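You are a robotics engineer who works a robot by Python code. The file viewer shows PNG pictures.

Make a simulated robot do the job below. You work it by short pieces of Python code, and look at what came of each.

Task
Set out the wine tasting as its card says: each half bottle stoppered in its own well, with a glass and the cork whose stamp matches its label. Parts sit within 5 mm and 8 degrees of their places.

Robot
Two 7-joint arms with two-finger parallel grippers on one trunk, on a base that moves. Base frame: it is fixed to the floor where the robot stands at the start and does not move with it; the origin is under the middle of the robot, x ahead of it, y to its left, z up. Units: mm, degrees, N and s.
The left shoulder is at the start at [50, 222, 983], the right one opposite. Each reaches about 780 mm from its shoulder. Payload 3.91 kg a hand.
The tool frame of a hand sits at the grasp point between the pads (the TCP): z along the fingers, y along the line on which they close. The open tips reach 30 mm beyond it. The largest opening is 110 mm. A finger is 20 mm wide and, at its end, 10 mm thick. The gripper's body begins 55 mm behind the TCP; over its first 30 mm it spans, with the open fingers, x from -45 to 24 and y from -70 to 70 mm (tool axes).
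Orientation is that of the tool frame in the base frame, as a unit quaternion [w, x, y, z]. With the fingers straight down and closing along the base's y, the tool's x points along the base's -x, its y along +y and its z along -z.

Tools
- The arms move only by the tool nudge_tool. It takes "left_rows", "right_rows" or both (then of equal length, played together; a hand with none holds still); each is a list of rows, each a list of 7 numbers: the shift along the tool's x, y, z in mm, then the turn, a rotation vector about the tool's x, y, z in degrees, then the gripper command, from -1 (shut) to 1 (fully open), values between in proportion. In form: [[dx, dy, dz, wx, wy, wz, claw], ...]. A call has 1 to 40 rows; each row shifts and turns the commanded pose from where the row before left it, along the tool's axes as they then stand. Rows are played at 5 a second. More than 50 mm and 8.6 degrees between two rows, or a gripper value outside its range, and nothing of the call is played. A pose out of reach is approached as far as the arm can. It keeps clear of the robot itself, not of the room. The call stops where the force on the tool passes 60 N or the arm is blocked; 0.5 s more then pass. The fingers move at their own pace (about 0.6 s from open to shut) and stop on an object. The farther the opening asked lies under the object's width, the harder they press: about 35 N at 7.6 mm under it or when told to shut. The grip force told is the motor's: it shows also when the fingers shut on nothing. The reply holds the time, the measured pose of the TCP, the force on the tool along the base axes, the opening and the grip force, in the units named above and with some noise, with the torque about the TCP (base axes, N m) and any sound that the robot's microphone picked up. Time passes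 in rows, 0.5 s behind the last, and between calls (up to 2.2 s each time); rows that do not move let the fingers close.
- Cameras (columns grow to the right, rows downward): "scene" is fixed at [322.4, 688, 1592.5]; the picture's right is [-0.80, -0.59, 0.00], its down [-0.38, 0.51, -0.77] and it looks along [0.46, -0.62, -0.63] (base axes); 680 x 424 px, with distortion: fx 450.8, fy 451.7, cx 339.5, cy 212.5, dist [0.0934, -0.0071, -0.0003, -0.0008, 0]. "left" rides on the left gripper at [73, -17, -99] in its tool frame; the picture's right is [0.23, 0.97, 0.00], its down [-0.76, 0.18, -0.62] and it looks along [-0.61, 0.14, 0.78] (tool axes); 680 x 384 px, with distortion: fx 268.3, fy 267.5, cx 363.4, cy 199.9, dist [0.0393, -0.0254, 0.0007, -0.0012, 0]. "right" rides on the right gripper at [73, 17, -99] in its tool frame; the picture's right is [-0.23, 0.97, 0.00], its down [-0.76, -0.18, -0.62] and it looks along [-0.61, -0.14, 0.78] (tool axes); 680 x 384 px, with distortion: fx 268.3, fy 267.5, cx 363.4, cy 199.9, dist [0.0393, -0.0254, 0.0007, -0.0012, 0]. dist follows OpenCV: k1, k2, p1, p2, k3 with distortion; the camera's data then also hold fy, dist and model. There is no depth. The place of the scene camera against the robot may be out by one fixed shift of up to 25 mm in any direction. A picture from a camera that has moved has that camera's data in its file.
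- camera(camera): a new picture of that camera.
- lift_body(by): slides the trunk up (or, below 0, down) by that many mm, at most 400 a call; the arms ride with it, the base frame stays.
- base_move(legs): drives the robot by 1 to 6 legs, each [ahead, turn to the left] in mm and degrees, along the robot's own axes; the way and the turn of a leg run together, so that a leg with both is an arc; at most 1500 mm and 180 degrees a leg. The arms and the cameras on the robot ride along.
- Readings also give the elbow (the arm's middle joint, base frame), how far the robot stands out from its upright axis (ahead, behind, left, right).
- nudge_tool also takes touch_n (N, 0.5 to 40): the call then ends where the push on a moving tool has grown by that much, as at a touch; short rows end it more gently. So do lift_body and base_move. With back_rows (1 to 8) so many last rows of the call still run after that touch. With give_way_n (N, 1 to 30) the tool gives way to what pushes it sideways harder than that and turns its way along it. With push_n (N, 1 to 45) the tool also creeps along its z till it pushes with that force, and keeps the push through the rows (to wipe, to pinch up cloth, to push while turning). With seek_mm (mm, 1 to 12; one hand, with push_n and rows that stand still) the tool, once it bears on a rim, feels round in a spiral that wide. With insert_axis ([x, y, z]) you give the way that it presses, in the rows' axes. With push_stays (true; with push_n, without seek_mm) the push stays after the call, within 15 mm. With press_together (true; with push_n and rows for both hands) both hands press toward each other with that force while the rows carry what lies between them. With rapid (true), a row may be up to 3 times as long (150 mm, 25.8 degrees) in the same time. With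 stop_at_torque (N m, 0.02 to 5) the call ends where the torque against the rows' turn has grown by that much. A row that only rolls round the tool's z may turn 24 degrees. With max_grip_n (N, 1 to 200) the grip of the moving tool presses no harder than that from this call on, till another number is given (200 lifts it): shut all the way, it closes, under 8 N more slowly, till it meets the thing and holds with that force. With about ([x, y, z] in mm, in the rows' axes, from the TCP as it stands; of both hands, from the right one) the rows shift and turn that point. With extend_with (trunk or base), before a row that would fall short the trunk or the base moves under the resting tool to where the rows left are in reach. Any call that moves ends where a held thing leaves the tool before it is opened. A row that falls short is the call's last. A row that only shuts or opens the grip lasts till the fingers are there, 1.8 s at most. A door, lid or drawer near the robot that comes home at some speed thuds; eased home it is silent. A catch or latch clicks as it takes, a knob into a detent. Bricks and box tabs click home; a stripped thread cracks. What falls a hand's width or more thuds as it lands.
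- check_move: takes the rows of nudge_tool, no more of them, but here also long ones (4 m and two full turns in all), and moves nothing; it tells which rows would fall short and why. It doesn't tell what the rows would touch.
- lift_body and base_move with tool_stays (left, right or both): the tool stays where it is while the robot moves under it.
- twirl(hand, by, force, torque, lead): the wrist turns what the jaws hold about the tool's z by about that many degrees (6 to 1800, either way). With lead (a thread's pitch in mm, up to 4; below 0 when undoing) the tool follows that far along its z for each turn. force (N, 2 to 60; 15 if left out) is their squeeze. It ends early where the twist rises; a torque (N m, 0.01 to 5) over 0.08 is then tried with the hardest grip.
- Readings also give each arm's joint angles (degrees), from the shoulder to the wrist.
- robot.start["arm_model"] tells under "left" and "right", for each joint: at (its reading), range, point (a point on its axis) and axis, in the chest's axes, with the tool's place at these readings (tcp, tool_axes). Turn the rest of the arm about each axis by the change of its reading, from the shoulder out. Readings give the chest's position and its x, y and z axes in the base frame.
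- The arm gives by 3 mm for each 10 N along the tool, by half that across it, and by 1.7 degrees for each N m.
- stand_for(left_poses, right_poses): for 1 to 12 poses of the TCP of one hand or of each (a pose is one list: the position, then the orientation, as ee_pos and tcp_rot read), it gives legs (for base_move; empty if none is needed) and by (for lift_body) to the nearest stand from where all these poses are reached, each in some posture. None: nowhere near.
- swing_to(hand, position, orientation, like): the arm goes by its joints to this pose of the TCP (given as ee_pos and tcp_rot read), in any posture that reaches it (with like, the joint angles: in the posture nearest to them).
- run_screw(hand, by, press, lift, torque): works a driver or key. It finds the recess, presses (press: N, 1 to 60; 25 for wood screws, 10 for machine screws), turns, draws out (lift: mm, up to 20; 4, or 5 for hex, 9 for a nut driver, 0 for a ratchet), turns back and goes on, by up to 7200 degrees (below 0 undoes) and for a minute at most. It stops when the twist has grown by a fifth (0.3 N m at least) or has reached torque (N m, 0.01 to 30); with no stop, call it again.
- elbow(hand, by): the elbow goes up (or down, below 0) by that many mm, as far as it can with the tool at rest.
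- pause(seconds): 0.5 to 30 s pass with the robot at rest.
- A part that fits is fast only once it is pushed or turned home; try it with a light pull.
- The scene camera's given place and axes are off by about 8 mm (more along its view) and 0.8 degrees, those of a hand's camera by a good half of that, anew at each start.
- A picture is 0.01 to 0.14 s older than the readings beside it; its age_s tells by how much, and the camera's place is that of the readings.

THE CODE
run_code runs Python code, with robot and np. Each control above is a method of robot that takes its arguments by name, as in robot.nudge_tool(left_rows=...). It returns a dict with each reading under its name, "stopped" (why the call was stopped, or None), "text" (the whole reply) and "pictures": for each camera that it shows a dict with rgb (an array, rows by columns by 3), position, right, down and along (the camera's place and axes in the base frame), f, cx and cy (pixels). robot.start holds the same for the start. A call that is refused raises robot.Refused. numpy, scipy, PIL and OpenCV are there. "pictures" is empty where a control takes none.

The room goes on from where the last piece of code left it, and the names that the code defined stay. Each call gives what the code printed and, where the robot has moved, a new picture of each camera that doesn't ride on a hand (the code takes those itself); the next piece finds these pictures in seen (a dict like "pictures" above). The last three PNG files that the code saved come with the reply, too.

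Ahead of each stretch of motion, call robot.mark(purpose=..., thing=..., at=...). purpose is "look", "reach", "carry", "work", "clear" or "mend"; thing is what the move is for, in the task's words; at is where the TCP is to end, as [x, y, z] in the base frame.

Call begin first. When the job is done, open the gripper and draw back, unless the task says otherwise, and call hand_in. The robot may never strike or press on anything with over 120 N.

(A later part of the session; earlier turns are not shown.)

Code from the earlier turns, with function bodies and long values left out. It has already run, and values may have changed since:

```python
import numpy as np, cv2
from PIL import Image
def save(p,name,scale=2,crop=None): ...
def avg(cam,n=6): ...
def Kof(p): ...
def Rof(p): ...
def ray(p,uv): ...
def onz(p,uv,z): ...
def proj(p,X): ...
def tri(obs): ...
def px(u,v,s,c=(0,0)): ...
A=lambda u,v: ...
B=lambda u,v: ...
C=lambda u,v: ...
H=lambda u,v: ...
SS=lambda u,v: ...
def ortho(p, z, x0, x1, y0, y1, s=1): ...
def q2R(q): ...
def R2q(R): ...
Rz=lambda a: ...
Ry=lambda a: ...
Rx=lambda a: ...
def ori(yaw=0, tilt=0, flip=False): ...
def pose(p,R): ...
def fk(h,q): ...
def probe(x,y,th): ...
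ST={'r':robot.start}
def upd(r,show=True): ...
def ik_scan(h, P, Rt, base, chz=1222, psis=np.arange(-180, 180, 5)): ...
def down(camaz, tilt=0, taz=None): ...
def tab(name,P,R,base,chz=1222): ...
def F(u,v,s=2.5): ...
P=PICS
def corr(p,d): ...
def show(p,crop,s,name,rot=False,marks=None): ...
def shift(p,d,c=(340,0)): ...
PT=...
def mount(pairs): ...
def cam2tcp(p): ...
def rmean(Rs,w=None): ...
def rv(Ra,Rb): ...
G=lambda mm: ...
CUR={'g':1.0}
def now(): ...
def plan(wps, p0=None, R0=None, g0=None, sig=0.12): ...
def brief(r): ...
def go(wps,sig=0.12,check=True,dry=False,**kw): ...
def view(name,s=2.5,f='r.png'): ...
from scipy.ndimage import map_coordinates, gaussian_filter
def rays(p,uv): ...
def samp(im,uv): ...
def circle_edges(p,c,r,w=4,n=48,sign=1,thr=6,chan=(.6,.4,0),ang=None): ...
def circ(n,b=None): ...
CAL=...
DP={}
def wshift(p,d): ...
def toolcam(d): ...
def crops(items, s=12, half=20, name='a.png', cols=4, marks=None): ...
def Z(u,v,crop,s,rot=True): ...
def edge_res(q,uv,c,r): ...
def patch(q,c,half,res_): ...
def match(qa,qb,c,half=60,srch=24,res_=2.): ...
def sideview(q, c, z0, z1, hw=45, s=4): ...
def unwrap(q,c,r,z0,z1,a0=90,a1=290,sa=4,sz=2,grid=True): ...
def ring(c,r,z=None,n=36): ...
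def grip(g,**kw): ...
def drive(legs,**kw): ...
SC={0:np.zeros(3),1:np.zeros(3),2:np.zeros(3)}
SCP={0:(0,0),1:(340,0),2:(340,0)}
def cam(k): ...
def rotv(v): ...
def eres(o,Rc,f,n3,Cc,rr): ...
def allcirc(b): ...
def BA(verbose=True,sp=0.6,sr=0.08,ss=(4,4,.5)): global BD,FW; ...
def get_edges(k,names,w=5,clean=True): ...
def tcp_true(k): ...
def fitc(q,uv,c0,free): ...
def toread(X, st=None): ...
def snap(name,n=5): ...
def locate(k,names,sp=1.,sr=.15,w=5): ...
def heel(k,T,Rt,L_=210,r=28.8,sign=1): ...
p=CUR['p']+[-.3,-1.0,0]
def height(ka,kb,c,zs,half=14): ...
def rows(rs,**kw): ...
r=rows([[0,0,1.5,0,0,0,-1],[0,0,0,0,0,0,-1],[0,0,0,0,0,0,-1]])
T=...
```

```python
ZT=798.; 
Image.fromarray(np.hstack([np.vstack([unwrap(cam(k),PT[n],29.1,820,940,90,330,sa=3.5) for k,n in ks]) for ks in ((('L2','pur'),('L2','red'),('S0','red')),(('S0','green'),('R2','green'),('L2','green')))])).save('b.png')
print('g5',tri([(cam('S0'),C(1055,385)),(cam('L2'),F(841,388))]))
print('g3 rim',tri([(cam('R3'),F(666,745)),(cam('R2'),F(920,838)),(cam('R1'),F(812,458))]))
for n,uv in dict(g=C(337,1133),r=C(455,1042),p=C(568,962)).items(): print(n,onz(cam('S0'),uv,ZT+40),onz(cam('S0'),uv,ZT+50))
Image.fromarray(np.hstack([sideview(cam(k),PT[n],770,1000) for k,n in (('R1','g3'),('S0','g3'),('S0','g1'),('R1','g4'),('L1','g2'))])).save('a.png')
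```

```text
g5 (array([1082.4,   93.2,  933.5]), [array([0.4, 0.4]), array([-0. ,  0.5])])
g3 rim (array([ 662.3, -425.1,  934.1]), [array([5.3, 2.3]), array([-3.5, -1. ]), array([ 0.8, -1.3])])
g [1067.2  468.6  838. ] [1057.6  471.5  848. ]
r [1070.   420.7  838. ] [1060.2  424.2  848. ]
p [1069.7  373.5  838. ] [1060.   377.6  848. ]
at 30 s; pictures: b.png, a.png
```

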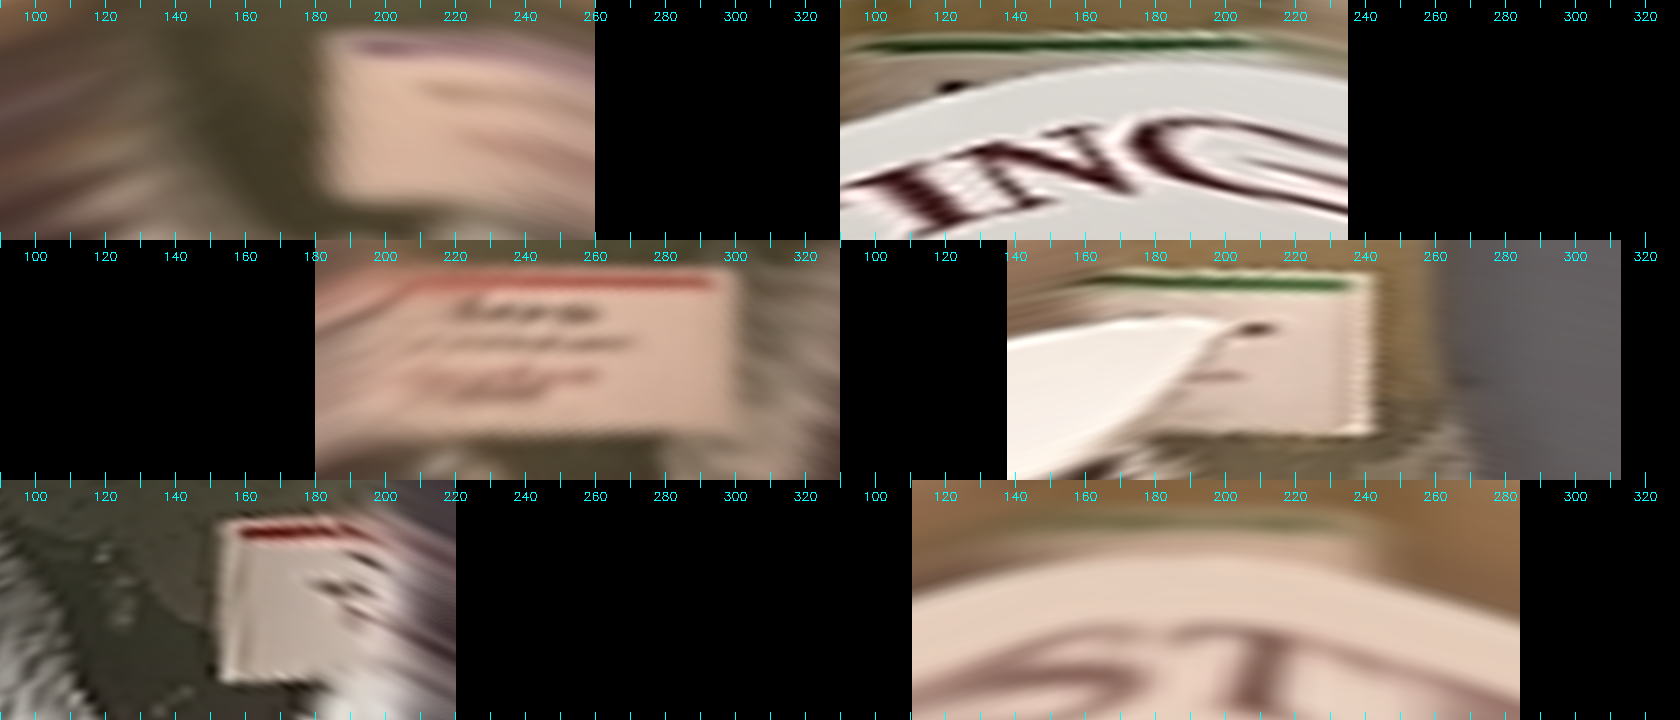

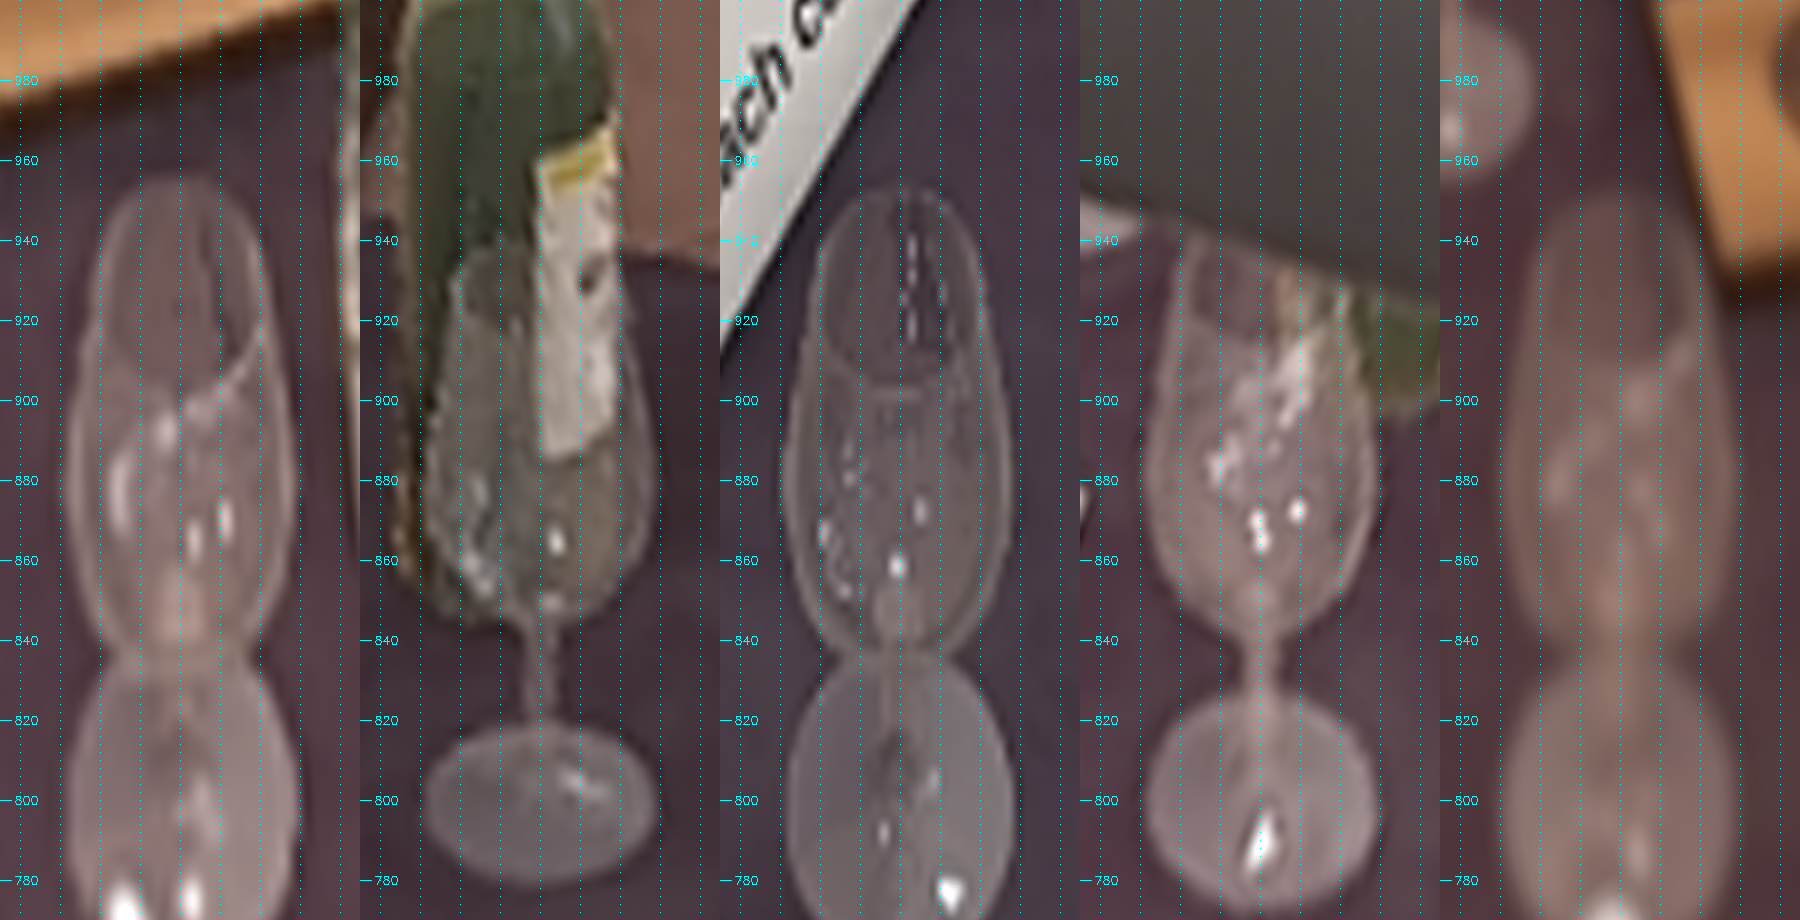

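```python
OBJ={'yel':['b',1022.4,-379.7,818],'blue':['b',*PT['blue'][:2],798],'red':['b',*PT['red'][:2],798],'green':['b',*PT['green'][:2],798],'pur':['b',*PT['pur'][:2],798],
 'g1':['g',*PT['g1'][:2],798],'g2':['g',*PT['g2'][:2],798],'g3':['g',*PT['g3'][:2],798],'g4':['g',*PT['g4'][:2],798],'g5':['g',1085,93,798]}
def cyl(Pp,x,y,r,z0,z1):
    a=np.hypot(Pp[:,0]-x,Pp[:,1]-y)-r; b=np.maximum(z0-Pp[:,2],Pp[:,2]-z1)
    return np.where((a<0)&(b<0),np.maximum(a,b),np.hypot(np.maximum(a,0),np.maximum(b,0)))
def dists(Pp):
    out={}
    for n,(t,x,y,z) in OBJ.items():
        if t=='g': out[n]=cyl(Pp,x,y,29,z,z+131)
        else: out[n]=np.minimum(cyl(Pp,x,y,29,z,z+168),cyl(Pp,x,y,15,z,z+(228 if t=='b' else 248)))
    a=PT['cardBL']; u=PT['cardBR']-a; v=PT['cardTL']-a; lu,lv=np.linalg.norm(u),np.linalg.norm(v); u=u/lu; v=v/lv
    d=Pp-a; out['card']=np.linalg.norm(d-np.outer(np.clip(d@u,0,lu),u)-np.outer(np.clip(d@v,0,lv),v),axis=1)
    out['wall']=(1196-(Pp[:,1]+642)*.047)-Pp[:,0]
    onb=(Pp[:,0]>812)&(Pp[:,0]<1072)&(Pp[:,1]<-116)&(Pp[:,1]>-642)
    out['top']=Pp[:,2]-np.where(onb,np.where(Pp[:,0]>974,828,822),798)
    return out
def boxpts(x,y,z,st=9):
    g=[np.linspace(a,b,max(2,int(abs(b-a)/st)+1)) for a,b in (x,y,z)]; X=np.stack(np.meshgrid(*g,indexing='ij'),-1)
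    m=np.zeros(X.shape[:3],bool); m[[0,-1]]=1; m[:,[0,-1]]=1; m[:,:,[0,-1]]=1; return X[m]
def cylpts(r,z0,z1,st=15): return np.vstack([ring((0,0,z),r,n=16) for z in np.linspace(z0,z1,int(abs(z1-z0)/st)+2)])
HB=np.vstack([boxpts((-45,24),(-70,70),(-85,-55)),cylpts(55,-240,-90),boxpts((45,98),(-10,44),(-125,-72))])
HELD={'b':np.vstack([cylpts(29,45,213),[[0,0,213]]]),'g':cylpts(29,-40,92),'s':cylpts(15,15,60),'c':boxpts((-11,11),(-23,23),(12,34))}
def handpts(gap,held=None):
    o=[HB]+[boxpts((-10,10),(s*gap/2,s*(gap/2+t)),z,5) for s in (-1,1) for t,z in ((10,(12,30)),(17,(-35,12)),(22,(-55,-35)))]
    if held: o.append(HELD[held])
    return np.vstack(o)
def clear(wps,held=None,skip=(),sig=.12,gap=None,p0=None,R0=None):
    rs,Pp,Rr=plan(wps,sig=sig,p0=p0,R0=R0); best={}
    gs=[CUR['g']]+[r[6] for r in rs]
    for i in range(len(rs)):
        for f in (.5,1):
            g=gap if gap is not None else (gs[i]+1)*55
            X=handpts(g,held)@Rr[i+1 if f==1 else i].T+Pp[i]+f*(Pp[i+1]-Pp[i])
            for n,d in dists(X).items():
                if n not in skip and (n not in best or d.min()<best[n][0]): best[n]=(round(float(d.min())),i)
    print(len(rs),'rows; clearance',{n:v for n,v in best.items() if v[0]<45}); return min(v[0] for v in best.values())
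robot.mark(purpose='reach',thing='half bottle with the purple band',at=[1040,-210,1005])
wp=[((985,-343,1034),None,G(56),110),((1040,-210,1005),down(187),None,150)]
if clear(wp)>5:
    go(wp); snap('R11'); view('R11')
    Image.fromarray(unwrap(cam('R11'),PT['pur'],29.1,825,935,160,340,sa=4,sz=8)).save('b.png')
```

```text
12 rows; clearance {'yel': (10, 1)}
t 32.4 stop: None | pos [1040.1, -208.3, 1005.3] F [-0.3, 0.4, 0.0] T [0.01, 0.0, 0.03] gap 55.7 0.1
   q [53.6, 67.9, -37.9, 57.8, -110.5, 97.9, -166.9] elbow [764.2, -291.8, 1162.2] base [339.7, -2.4, 38.1] chest [337.3, -0.2, 1223.8]
   > right joints allow a turn about the tool's z of: [350.0, 0.0]
   err [ 0.5  1.  -0.6] [0.07, 0.3, -0.46]
at 32 s; pictures: scene, r.png, b.png
```

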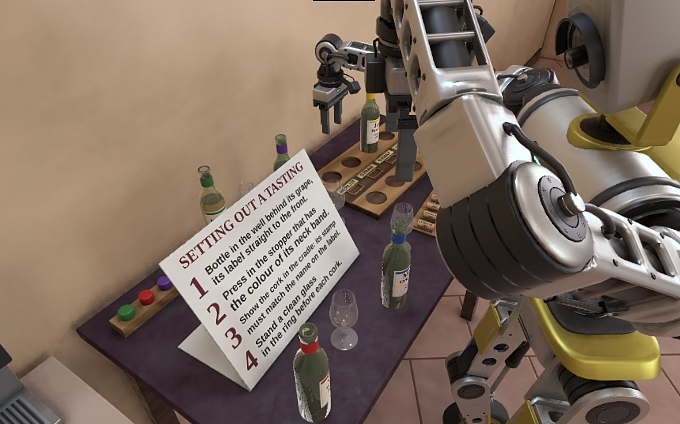

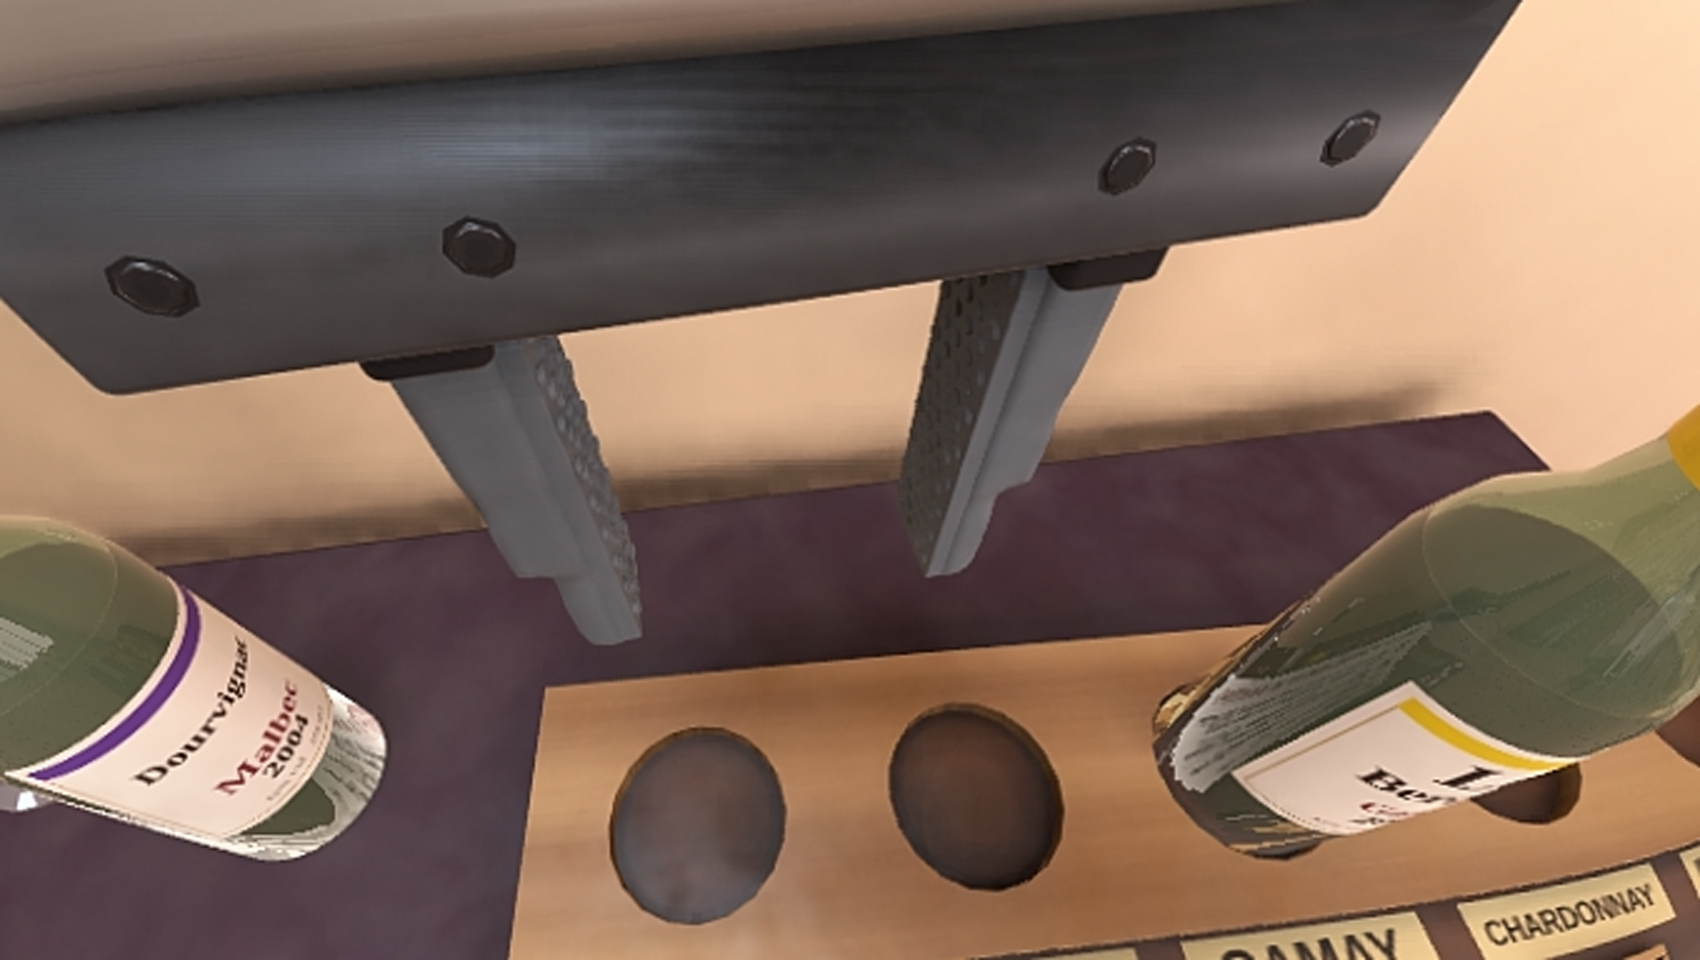

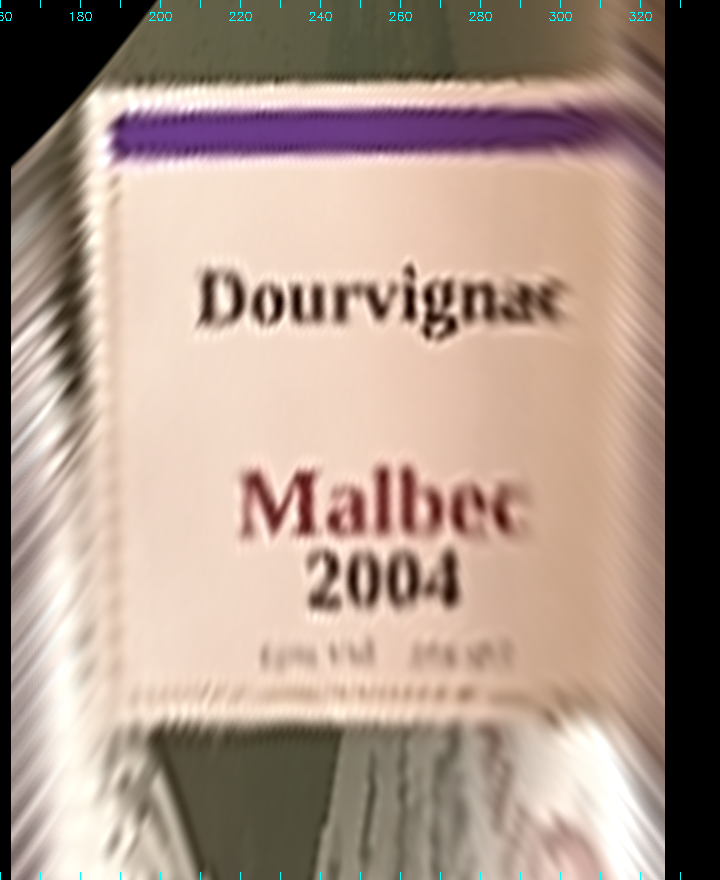

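```python
locate('R11','w1 w2',w=4)
Image.fromarray(unwrap(cam('R11'),circ('w3')[0],29.1,845,955,60,240,sa=4,sz=4)).save('b.png')
c=toread(PT['pur']); robot.mark(purpose='reach',thing='half bottle with the purple band',at=[c[0],c[1],1011])
wp=[((c[0]-58,c[1]-14,1013),down(187),None,140),((c[0],c[1],1011),None,None,80)]
if clear(wp)>5:
    go(wp); snap('R12'); view('R12')
# reference: yellow bottle centred in the fingers
def neck(k,col=None):
    # axis of the neck in the tool frame from the band's lower and upper edges
    tc=dict(toolcam(CAL['R'])); Fl=np.diag([1.,-1,-1]); tc['position']=Fl@tc['position']
    for n in ('right','down','along'): tc[n]=Fl@tc[n]
    tc['rgb']=P[k]['rgb']; return tc
im=np.hstack([cv2.resize(P[k]['rgb'][30:250,315:420][::-1,::-1],None,fx=5,fy=5,interpolation=cv2.INTER_CUBIC) for k in ('R7','R12')])
Image.fromarray(im).save('a.png')
```

```text
R11 w1 48 off [0.48, 1.96]; R11 w2 47 off [0.42, 1.46]; 
   dp [0.13, -1.29, -1.67, -0.12, 0.05, -0.01] rms 0.25
13 rows; clearance {'pur': (11, 10), 'card': (33, 10)}
t 35.5 stop: None | pos [1059.5, -20.5, 1009.6] F [0.0, 0.3, 0.3] T [-0.01, -0.01, 0.0] gap 55.7 0.1
   q [71.6, 42.1, -47.4, 43.3, -121.3, 99.3, -155.5] elbow [807.5, -156.6, 1163.3] base [339.7, -2.4, 38.1] chest [337.2, -0.3, 1223.8]
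   > right joints allow a turn about the tool's z of: [340.0, -10.0]
   err [ 0.1  0.3 -1.9] [-0.09, 0.02, 0.09]
at 35 s; pictures: scene, b.png, r.png, a.png
```

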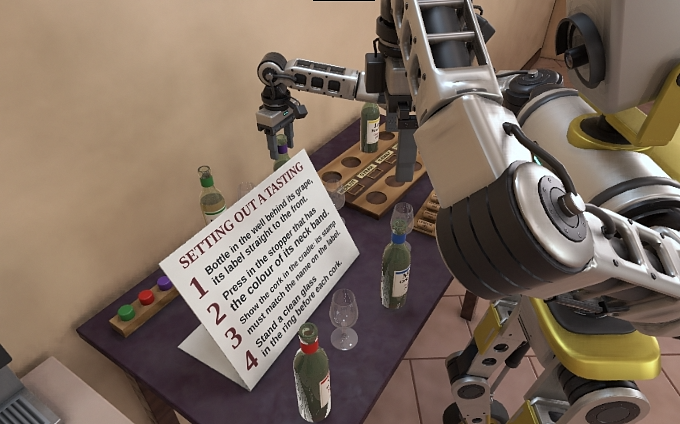

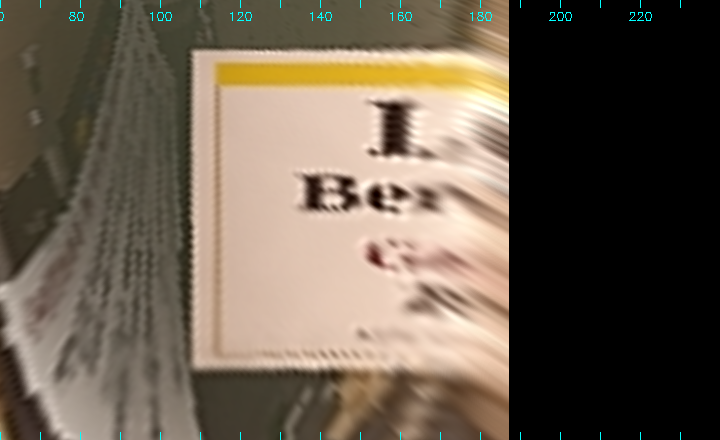

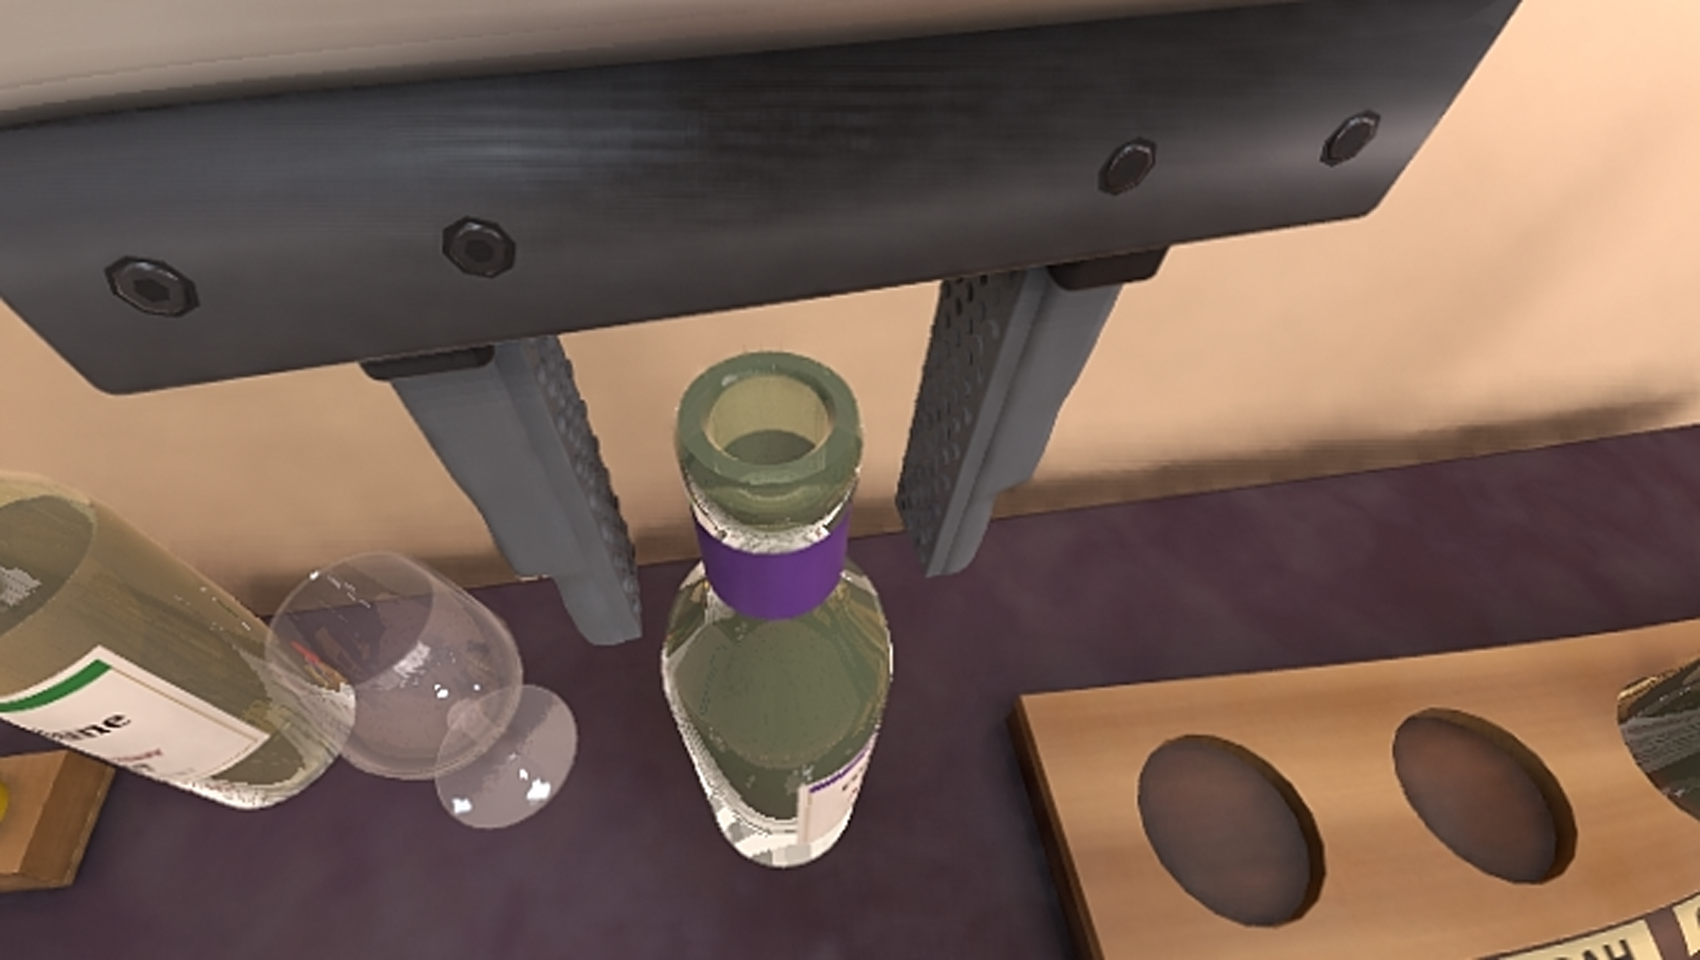

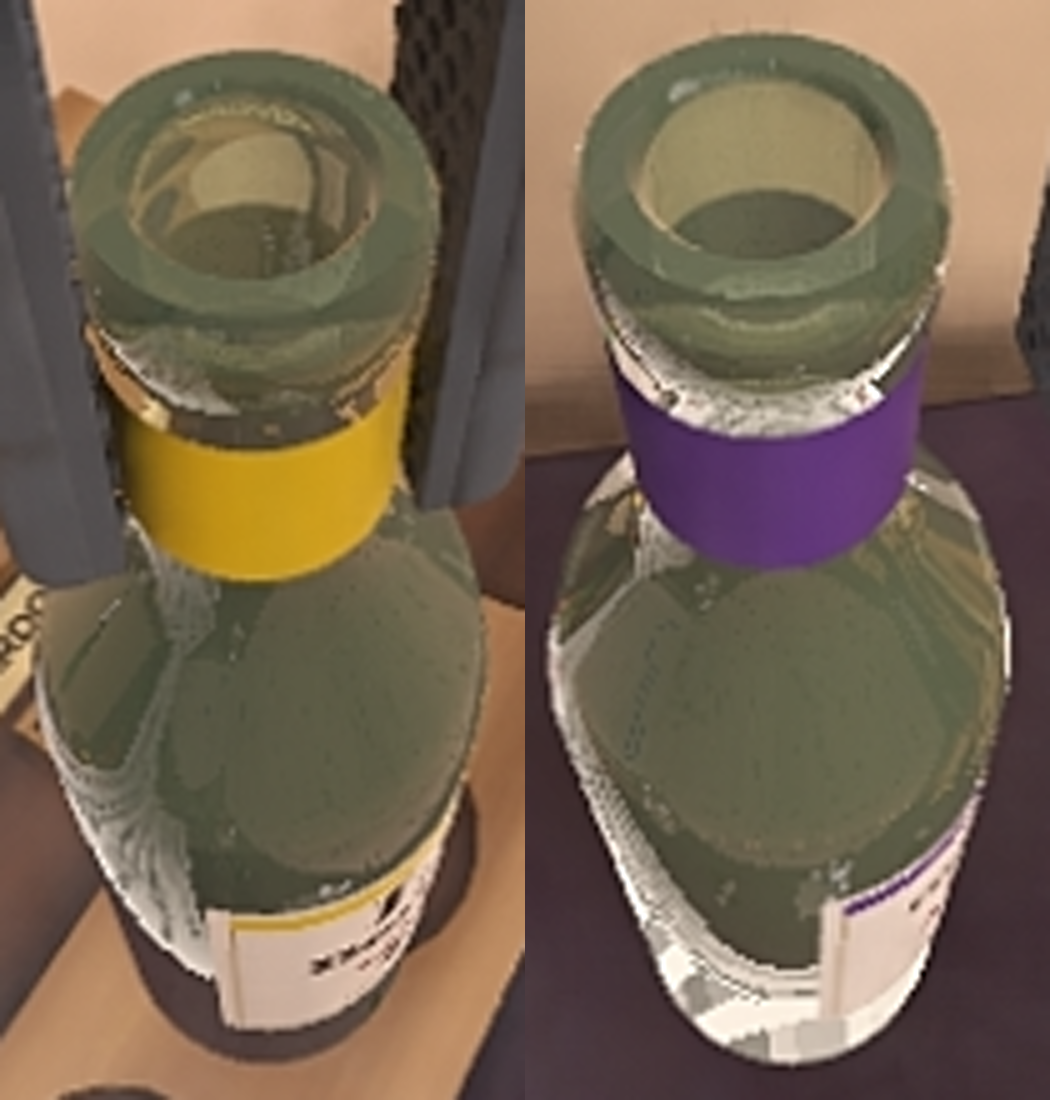

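```python
T,Rt=locate('R12','w1 w2',w=5); print(T)
show(P['R12'],(440,30,680,200),7,'a.png',True)
cp=T+Rt@[0,1.2,0]; print(cp,PT['pur'])
Image.fromarray(np.hstack([unwrap(cam('R12'),cp,29.1,825,935,140,260,sa=4,sz=6),unwrap(cam('R11'),cp,29.1,825,935,160,340,sa=4,sz=6),unwrap(cam('R12'),PT['green'],29.1,825,935,160,280,sa=4,sz=6)])).save('b.png')
print(onz(cam('R12'),F(308,655),925),onz(cam('R12'),F(308,655),900),onz(cam('R12'),F(308,655),840),onz(cam('R12'),F(506,756),800))
```

```text
R12 w1 48 off [0.14, 1.09]; R12 w2 48 off [0.25, 0.76]; 
   dp [0.11, -1.84, -1.06, 0.02, -0.0, -0.05] rms 0.19
[1058.8  -22.6 1009. ]
[1058.6  -21.5 1009. ] [1058.6  -20.9 1023.5]
[1075.2  102.3  925. ] [1087.5  119.5  900. ] [1116.8  160.6  840. ] [1081.7   91.5  800. ]
at 35 s; pictures: a.png, b.png
```

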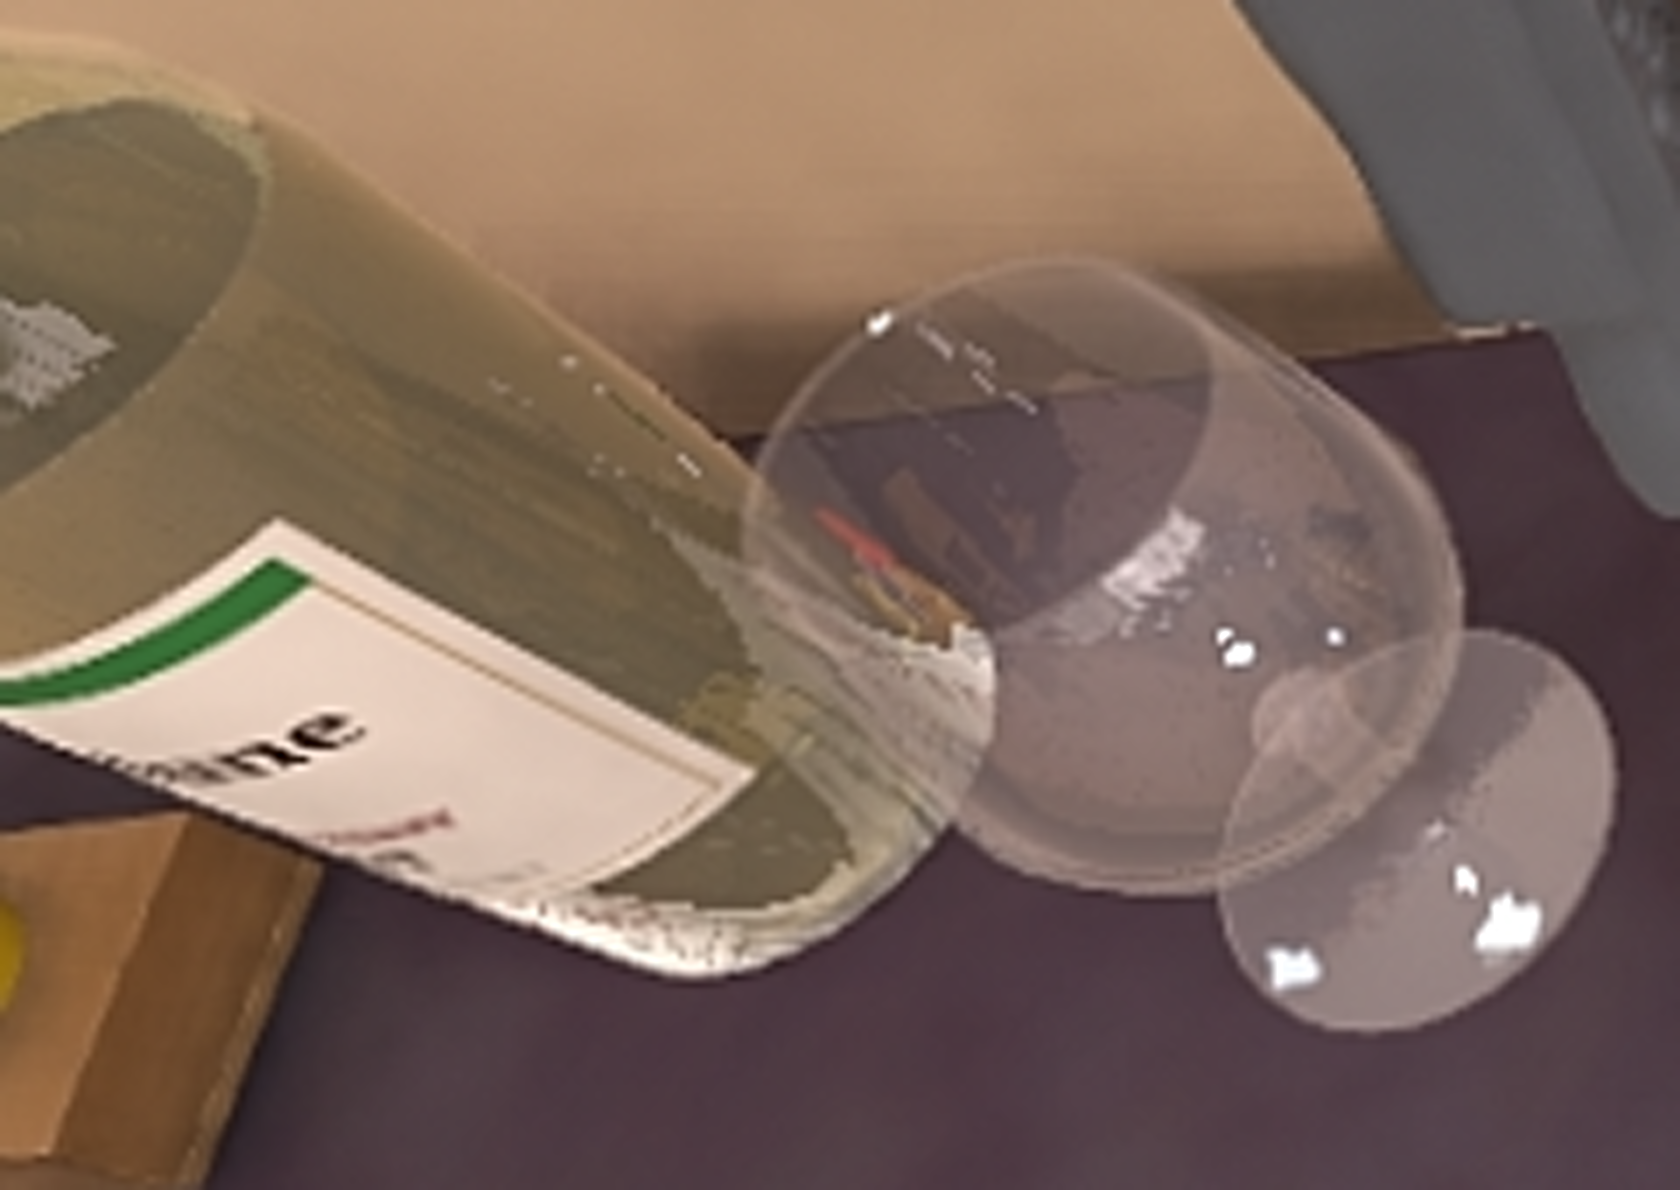

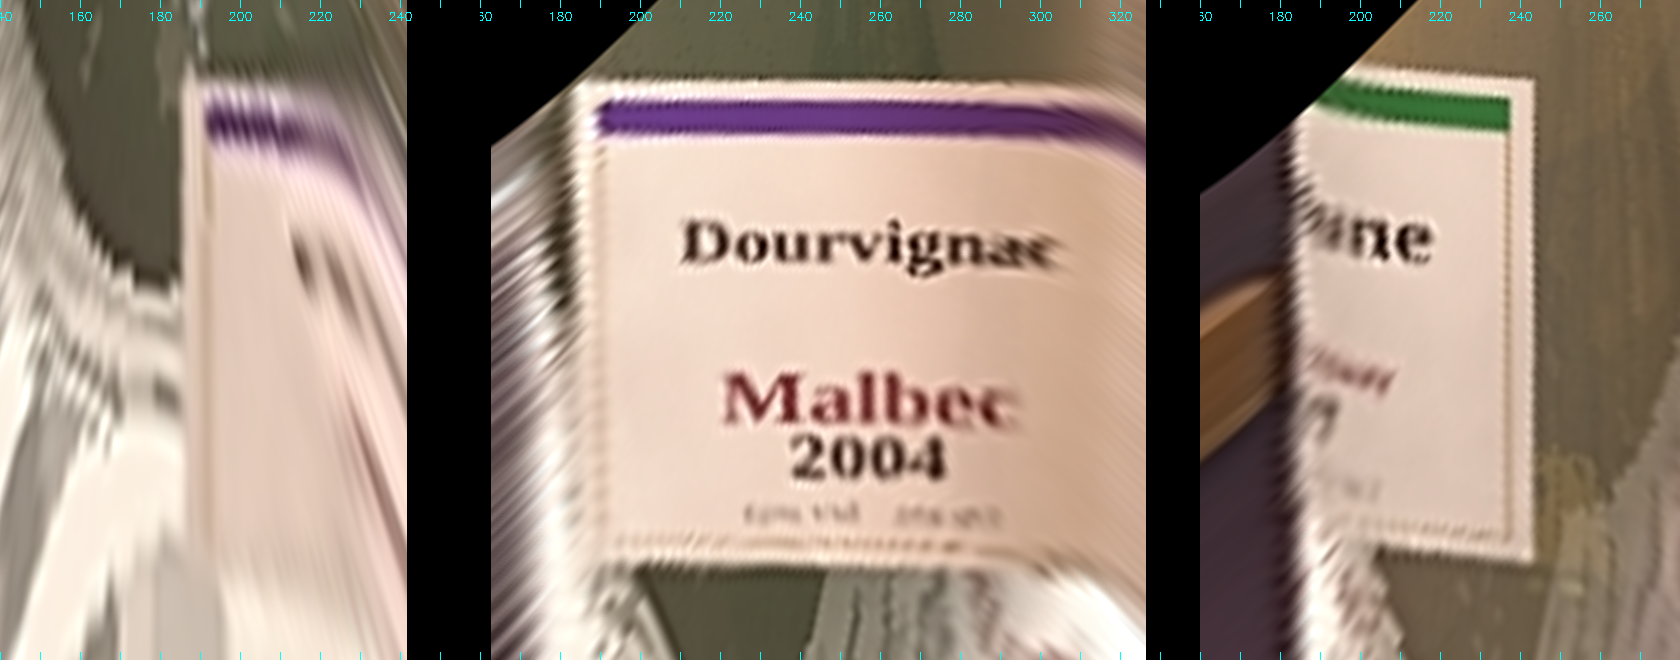

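```python
rows([[0,1.2,-1.5,0,0,0,G(45)],[0,0,0,0,0,0,-1]])
robot.mark(purpose='carry',thing='half bottle with the purple band',at=[1018,-125,1072])
p=CUR['p']; OBJ.pop('pur'); OBJ['g5'][1:3]=[1081.7,91.5]; AZ0=np.degrees(np.arctan2(CUR['R'][1,0],CUR['R'][0,0]))%360; print(AZ0)
wp=[((p[0],p[1],1062),None,None,80),((1018,-125,1072),down(160),None,120)]
if clear(wp,'b',gap=28,skip=('top',))>10:
    go(wp,sig=.16); snap('R13'); view('R13')
for b in ((340,0,63),(340,0,88),(333,-185,88),(327,-370,88),(327,-370,68)): tab(str(b),(1018,-125,1072),down(160),b)
```

```text
t 36.7 stop: None | pos [1058.5, -21.4, 1011.9] F [-0.1, -0.1, 0.3] T [0.0, -0.01, -0.04] gap 28.2 34.9
   q [71.7, 42.1, -47.5, 43.5, -121.3, 99.6, -155.3] elbow [806.2, -157.6, 1162.9] base [339.7, -2.4, 38.1] chest [337.2, -0.2, 1223.8]
   > right joints allow a turn about the tool's z of: [340.0, -10.0]
186.8646881991623
11 rows; clearance {'card': (37, 0)}
t 39.6 stop: None | pos [1018.4, -124.6, 1070.1] F [0.1, -0.1, -6.8] T [-0.02, 0.03, -0.01] gap 28.2 35.1
   q [63.6, 63.2, -39.6, 68.7, -111.3, 109.2, -125.4] elbow [781.3, -265.2, 1171.1] base [339.7, -2.4, 38.1] chest [337.8, -0.4, 1223.8]
   > right joints allow a turn about the tool's z of: [300.0, -40.0]
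   err [ 0.9  0.1 -1.7] [-0.41, 0.04, 0.06]
(340, 0, 63)     psi -120.. 120 n=39 best psi -75 m=31 [  57.  116.  -68.   83.  -76.   84. -128.] [ 766. -263. 1289.]
(340, 0, 88)     psi -120.. 125 n=45 best psi 60 m=26 [ -35.  117. -120.   76.   63.   76.  146.] [ 839.   93. 1325.]
(333, -185, 88)  psi -120.. 120 n=42 best psi -90 m=20 [  84.  127.  -82.   84.  -87.   94. -115.] [ 800. -314. 1243.]
(327, -370, 88)  psi -125.. 125 n=48 best psi -60 m=37 [  12.  110.  -37.   67.  -62.   78. -107.] [ 834. -341. 1314.]
(327, -370, 68)  psi -145..  -5 n=27 best psi -80 m=26 [ 107.   61. -112.   51.  -79.   89. -103.] [ 843. -354. 1261.]
at 40 s; pictures: scene, r.png
```

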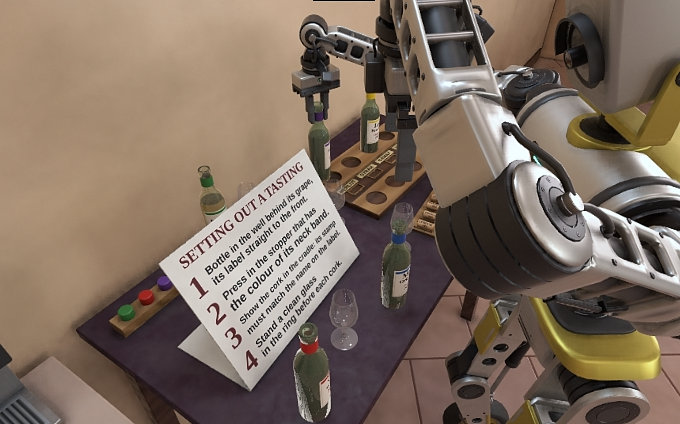

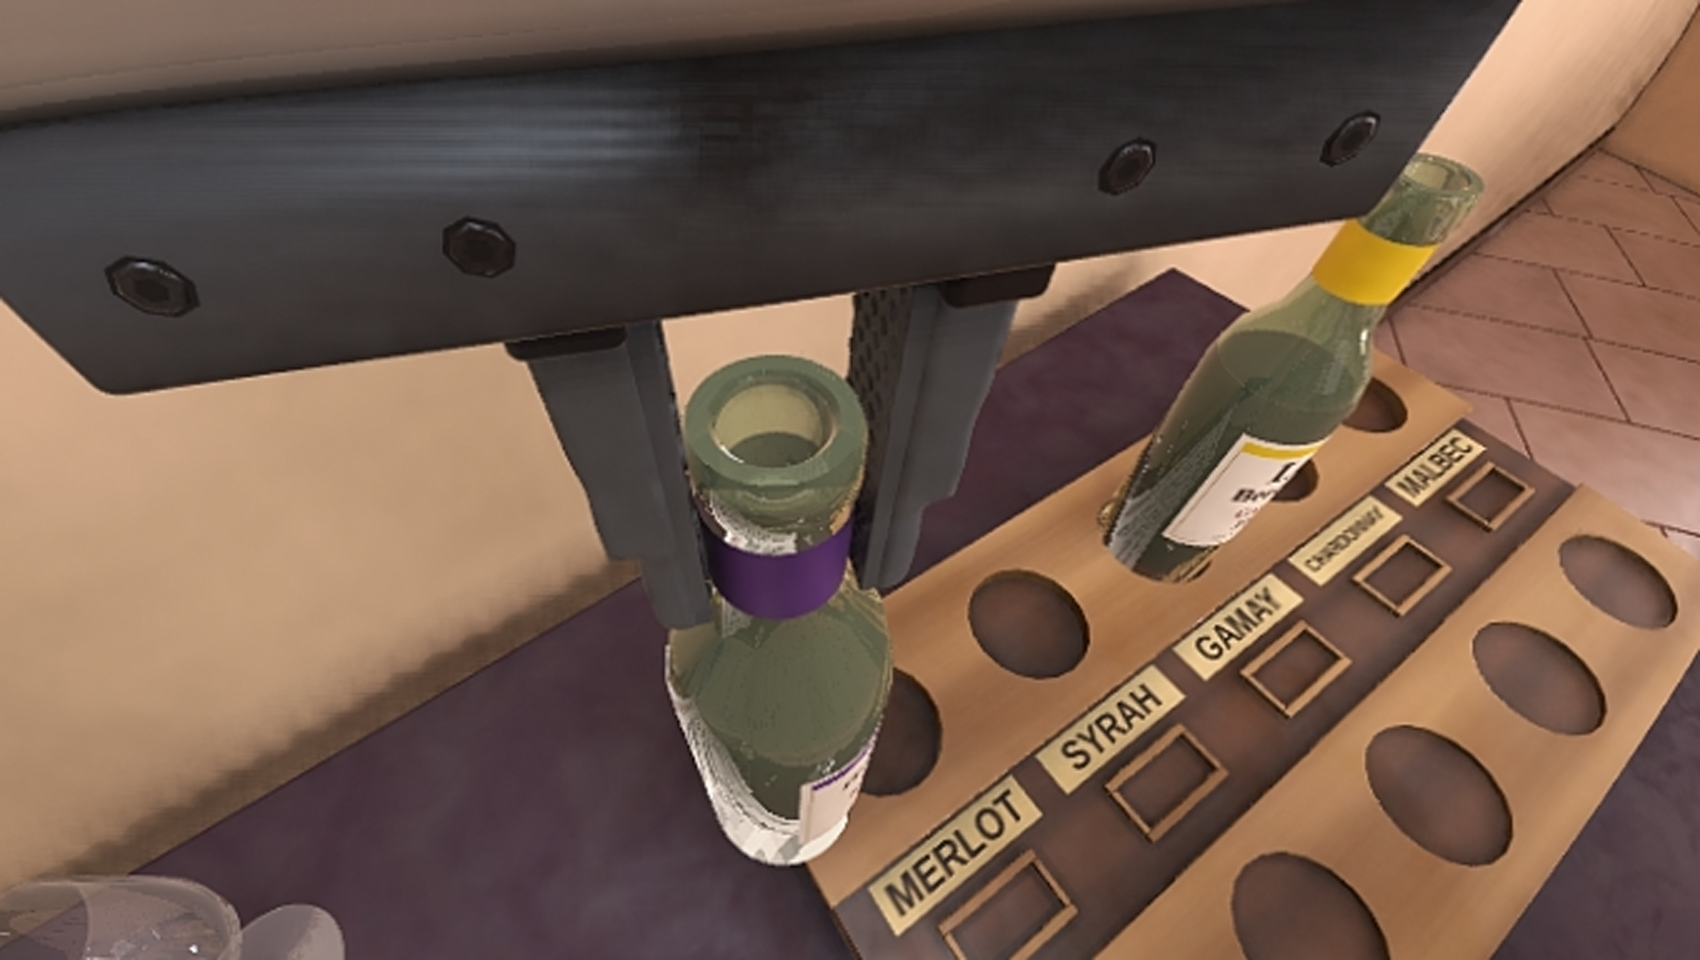

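```python
for x in ik_scan('right',(1018,-125,1072),down(160),(340,0,86),1223,np.arange(-120,1,15)):
    if x[1][5]>0 and -70<x[1][0]<130: print(x[0],x[1].round(),x[2].round())
```

```text
-120 [ 108.  140.  -75.   78. -111.  112. -143.] [ 755. -186. 1159.]
-105 [  97.  142.  -80.   78.  -99.  103. -140.] [ 747. -201. 1200.]
-90 [  85.  144.  -84.   78.  -87.   94. -140.] [ 741. -205. 1243.]
-75 [  74.  144.  -90.   78.  -75.   84. -141.] [ 740. -199. 1286.]
-60 [  63.  144.  -95.   78.  -63.   75. -145.] [ 742. -182. 1327.]
-45 [  51.  143. -100.   78.  -50.   67. -150.] [ 749. -156. 1361.]
-30 [  40.  141. -104.   78.  -35.   61. -158.] [ 758. -122. 1388.]
-15 [  28.  138. -108.   78.  -18.   57. -168.] [ 770.  -84. 1404.]
at 40 s; pictures: none, as the robot has not moved
```

```python
def newstand():
    s=max(SC)+1; SC[s]=SC[CUR['st']].copy()*[1,1,0]; SCP[s]=tuple(ST['r']['robot x, y, heading'][:2]); CUR['st']=s
robot.mark(purpose='carry',thing='half bottle with the purple band',at=[1018,-125,1072])
drive([[0,42],[-70,10],[-290,0],[0,-20]],tool_stays='right'); newstand()
snap('R14'); T,Rt=locate('R14','w2 r2 r3 r4 r5',sp=3,sr=.3,w=7); print(T)
```

```text
t 57.0 stop: None | pos [1018.8, -125.1, 1070.1] F [-0.8, -0.3, -6.3] T [-0.01, 0.0, 0.02] gap 28.2 35.0
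   q [65.6, 58.5, -32.2, 55.0, -123.1, 110.8, -106.5] elbow [844.1, -334.7, 1170.5] base [330.0, -359.0, 69.3] chest [329.3, -361.9, 1222.1]
   now [1019.7 -125.6 1070.9] camaz 159.7 z [-0.0015, -0.0008, -1.0]
R14 w2 48 off [-0.21, 0.61]; R14 r2 27 off [-0.06, 0.91]; R14 r3 48 off [-0.29, 0.89]; R14 r4 48 off [-0.55, 0.64]; R14 r5 48 off [-0.82, 0.39]; 
   dp [0.07, -1.24, 0.42, 0.09, 0.04, 0.1] rms 0.15
[1019.1 -125.8 1071.2]
at 57 s; pictures: scene
```

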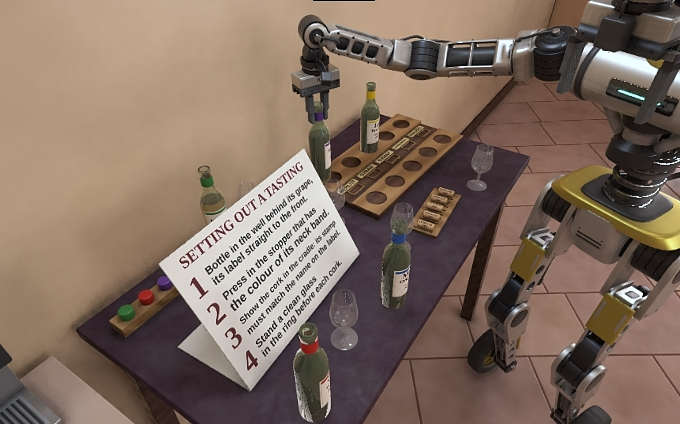

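```python
SC[CUR['st']]=np.array([-.4,-.2,0]); DP.pop('R14')
w=toread(circ('w5')[0]); az=186.9-77.6
robot.mark(purpose='carry',thing='half bottle with the purple band',at=[w[0],w[1],1031])
wp=[((930,-320,1072),down(140),None,150),((930,-450,1072),down(125),None,150),((w[0],w[1],1066),down(az),None,130),((w[0],w[1],1047),None,None,45)]
if clear(wp,'b',gap=28,skip=('top',),sig=.16)>12:
    go(wp,sig=.16); snap('R15'); view('R15')
    T,Rt=locate('R15','w5 r5',w=3); print('T',T,'heel',T+Rt@[0,0,213],'well',circ('w5')[0])
    show(P['R15'],(325,15,415,110),10,'c.png',True,proj(cam('R15'),ring(*circ('w5'),n=72)))
```

```text
24 rows; clearance {'yel': (35, 10)}
t 62.4 stop: None | pos [1022.1, -579.7, 1047.1] F [0.9, 0.0, -6.4] T [0.0, 0.02, -0.01] gap 28.2 35.3
   q [54.8, 126.3, -88.3, 70.1, -60.6, 72.8, -100.7] elbow [744.7, -603.4, 1316.8] base [330.0, -359.0, 69.2] chest [329.3, -362.3, 1221.6]
   > right joints allow a turn about the tool's z of: [330.0, -70.0]
   err [ 0.6  0.3 -0.3] [0.2, 0.01, -0.34]
R15 w5 25 off [-0.18, -0.0]; R15 r5 48 off [0.25, 0.25]; 
   dp [0.1, 0.03, 0.54, -0.0, 0.02, 0.06] rms 0.19
T [1021.9 -579.5 1047.4] heel [1021.5 -579.6  834.4] well [1021.5 -579.7  827.7]
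at 62 s; pictures: scene, r.png, c.png
```

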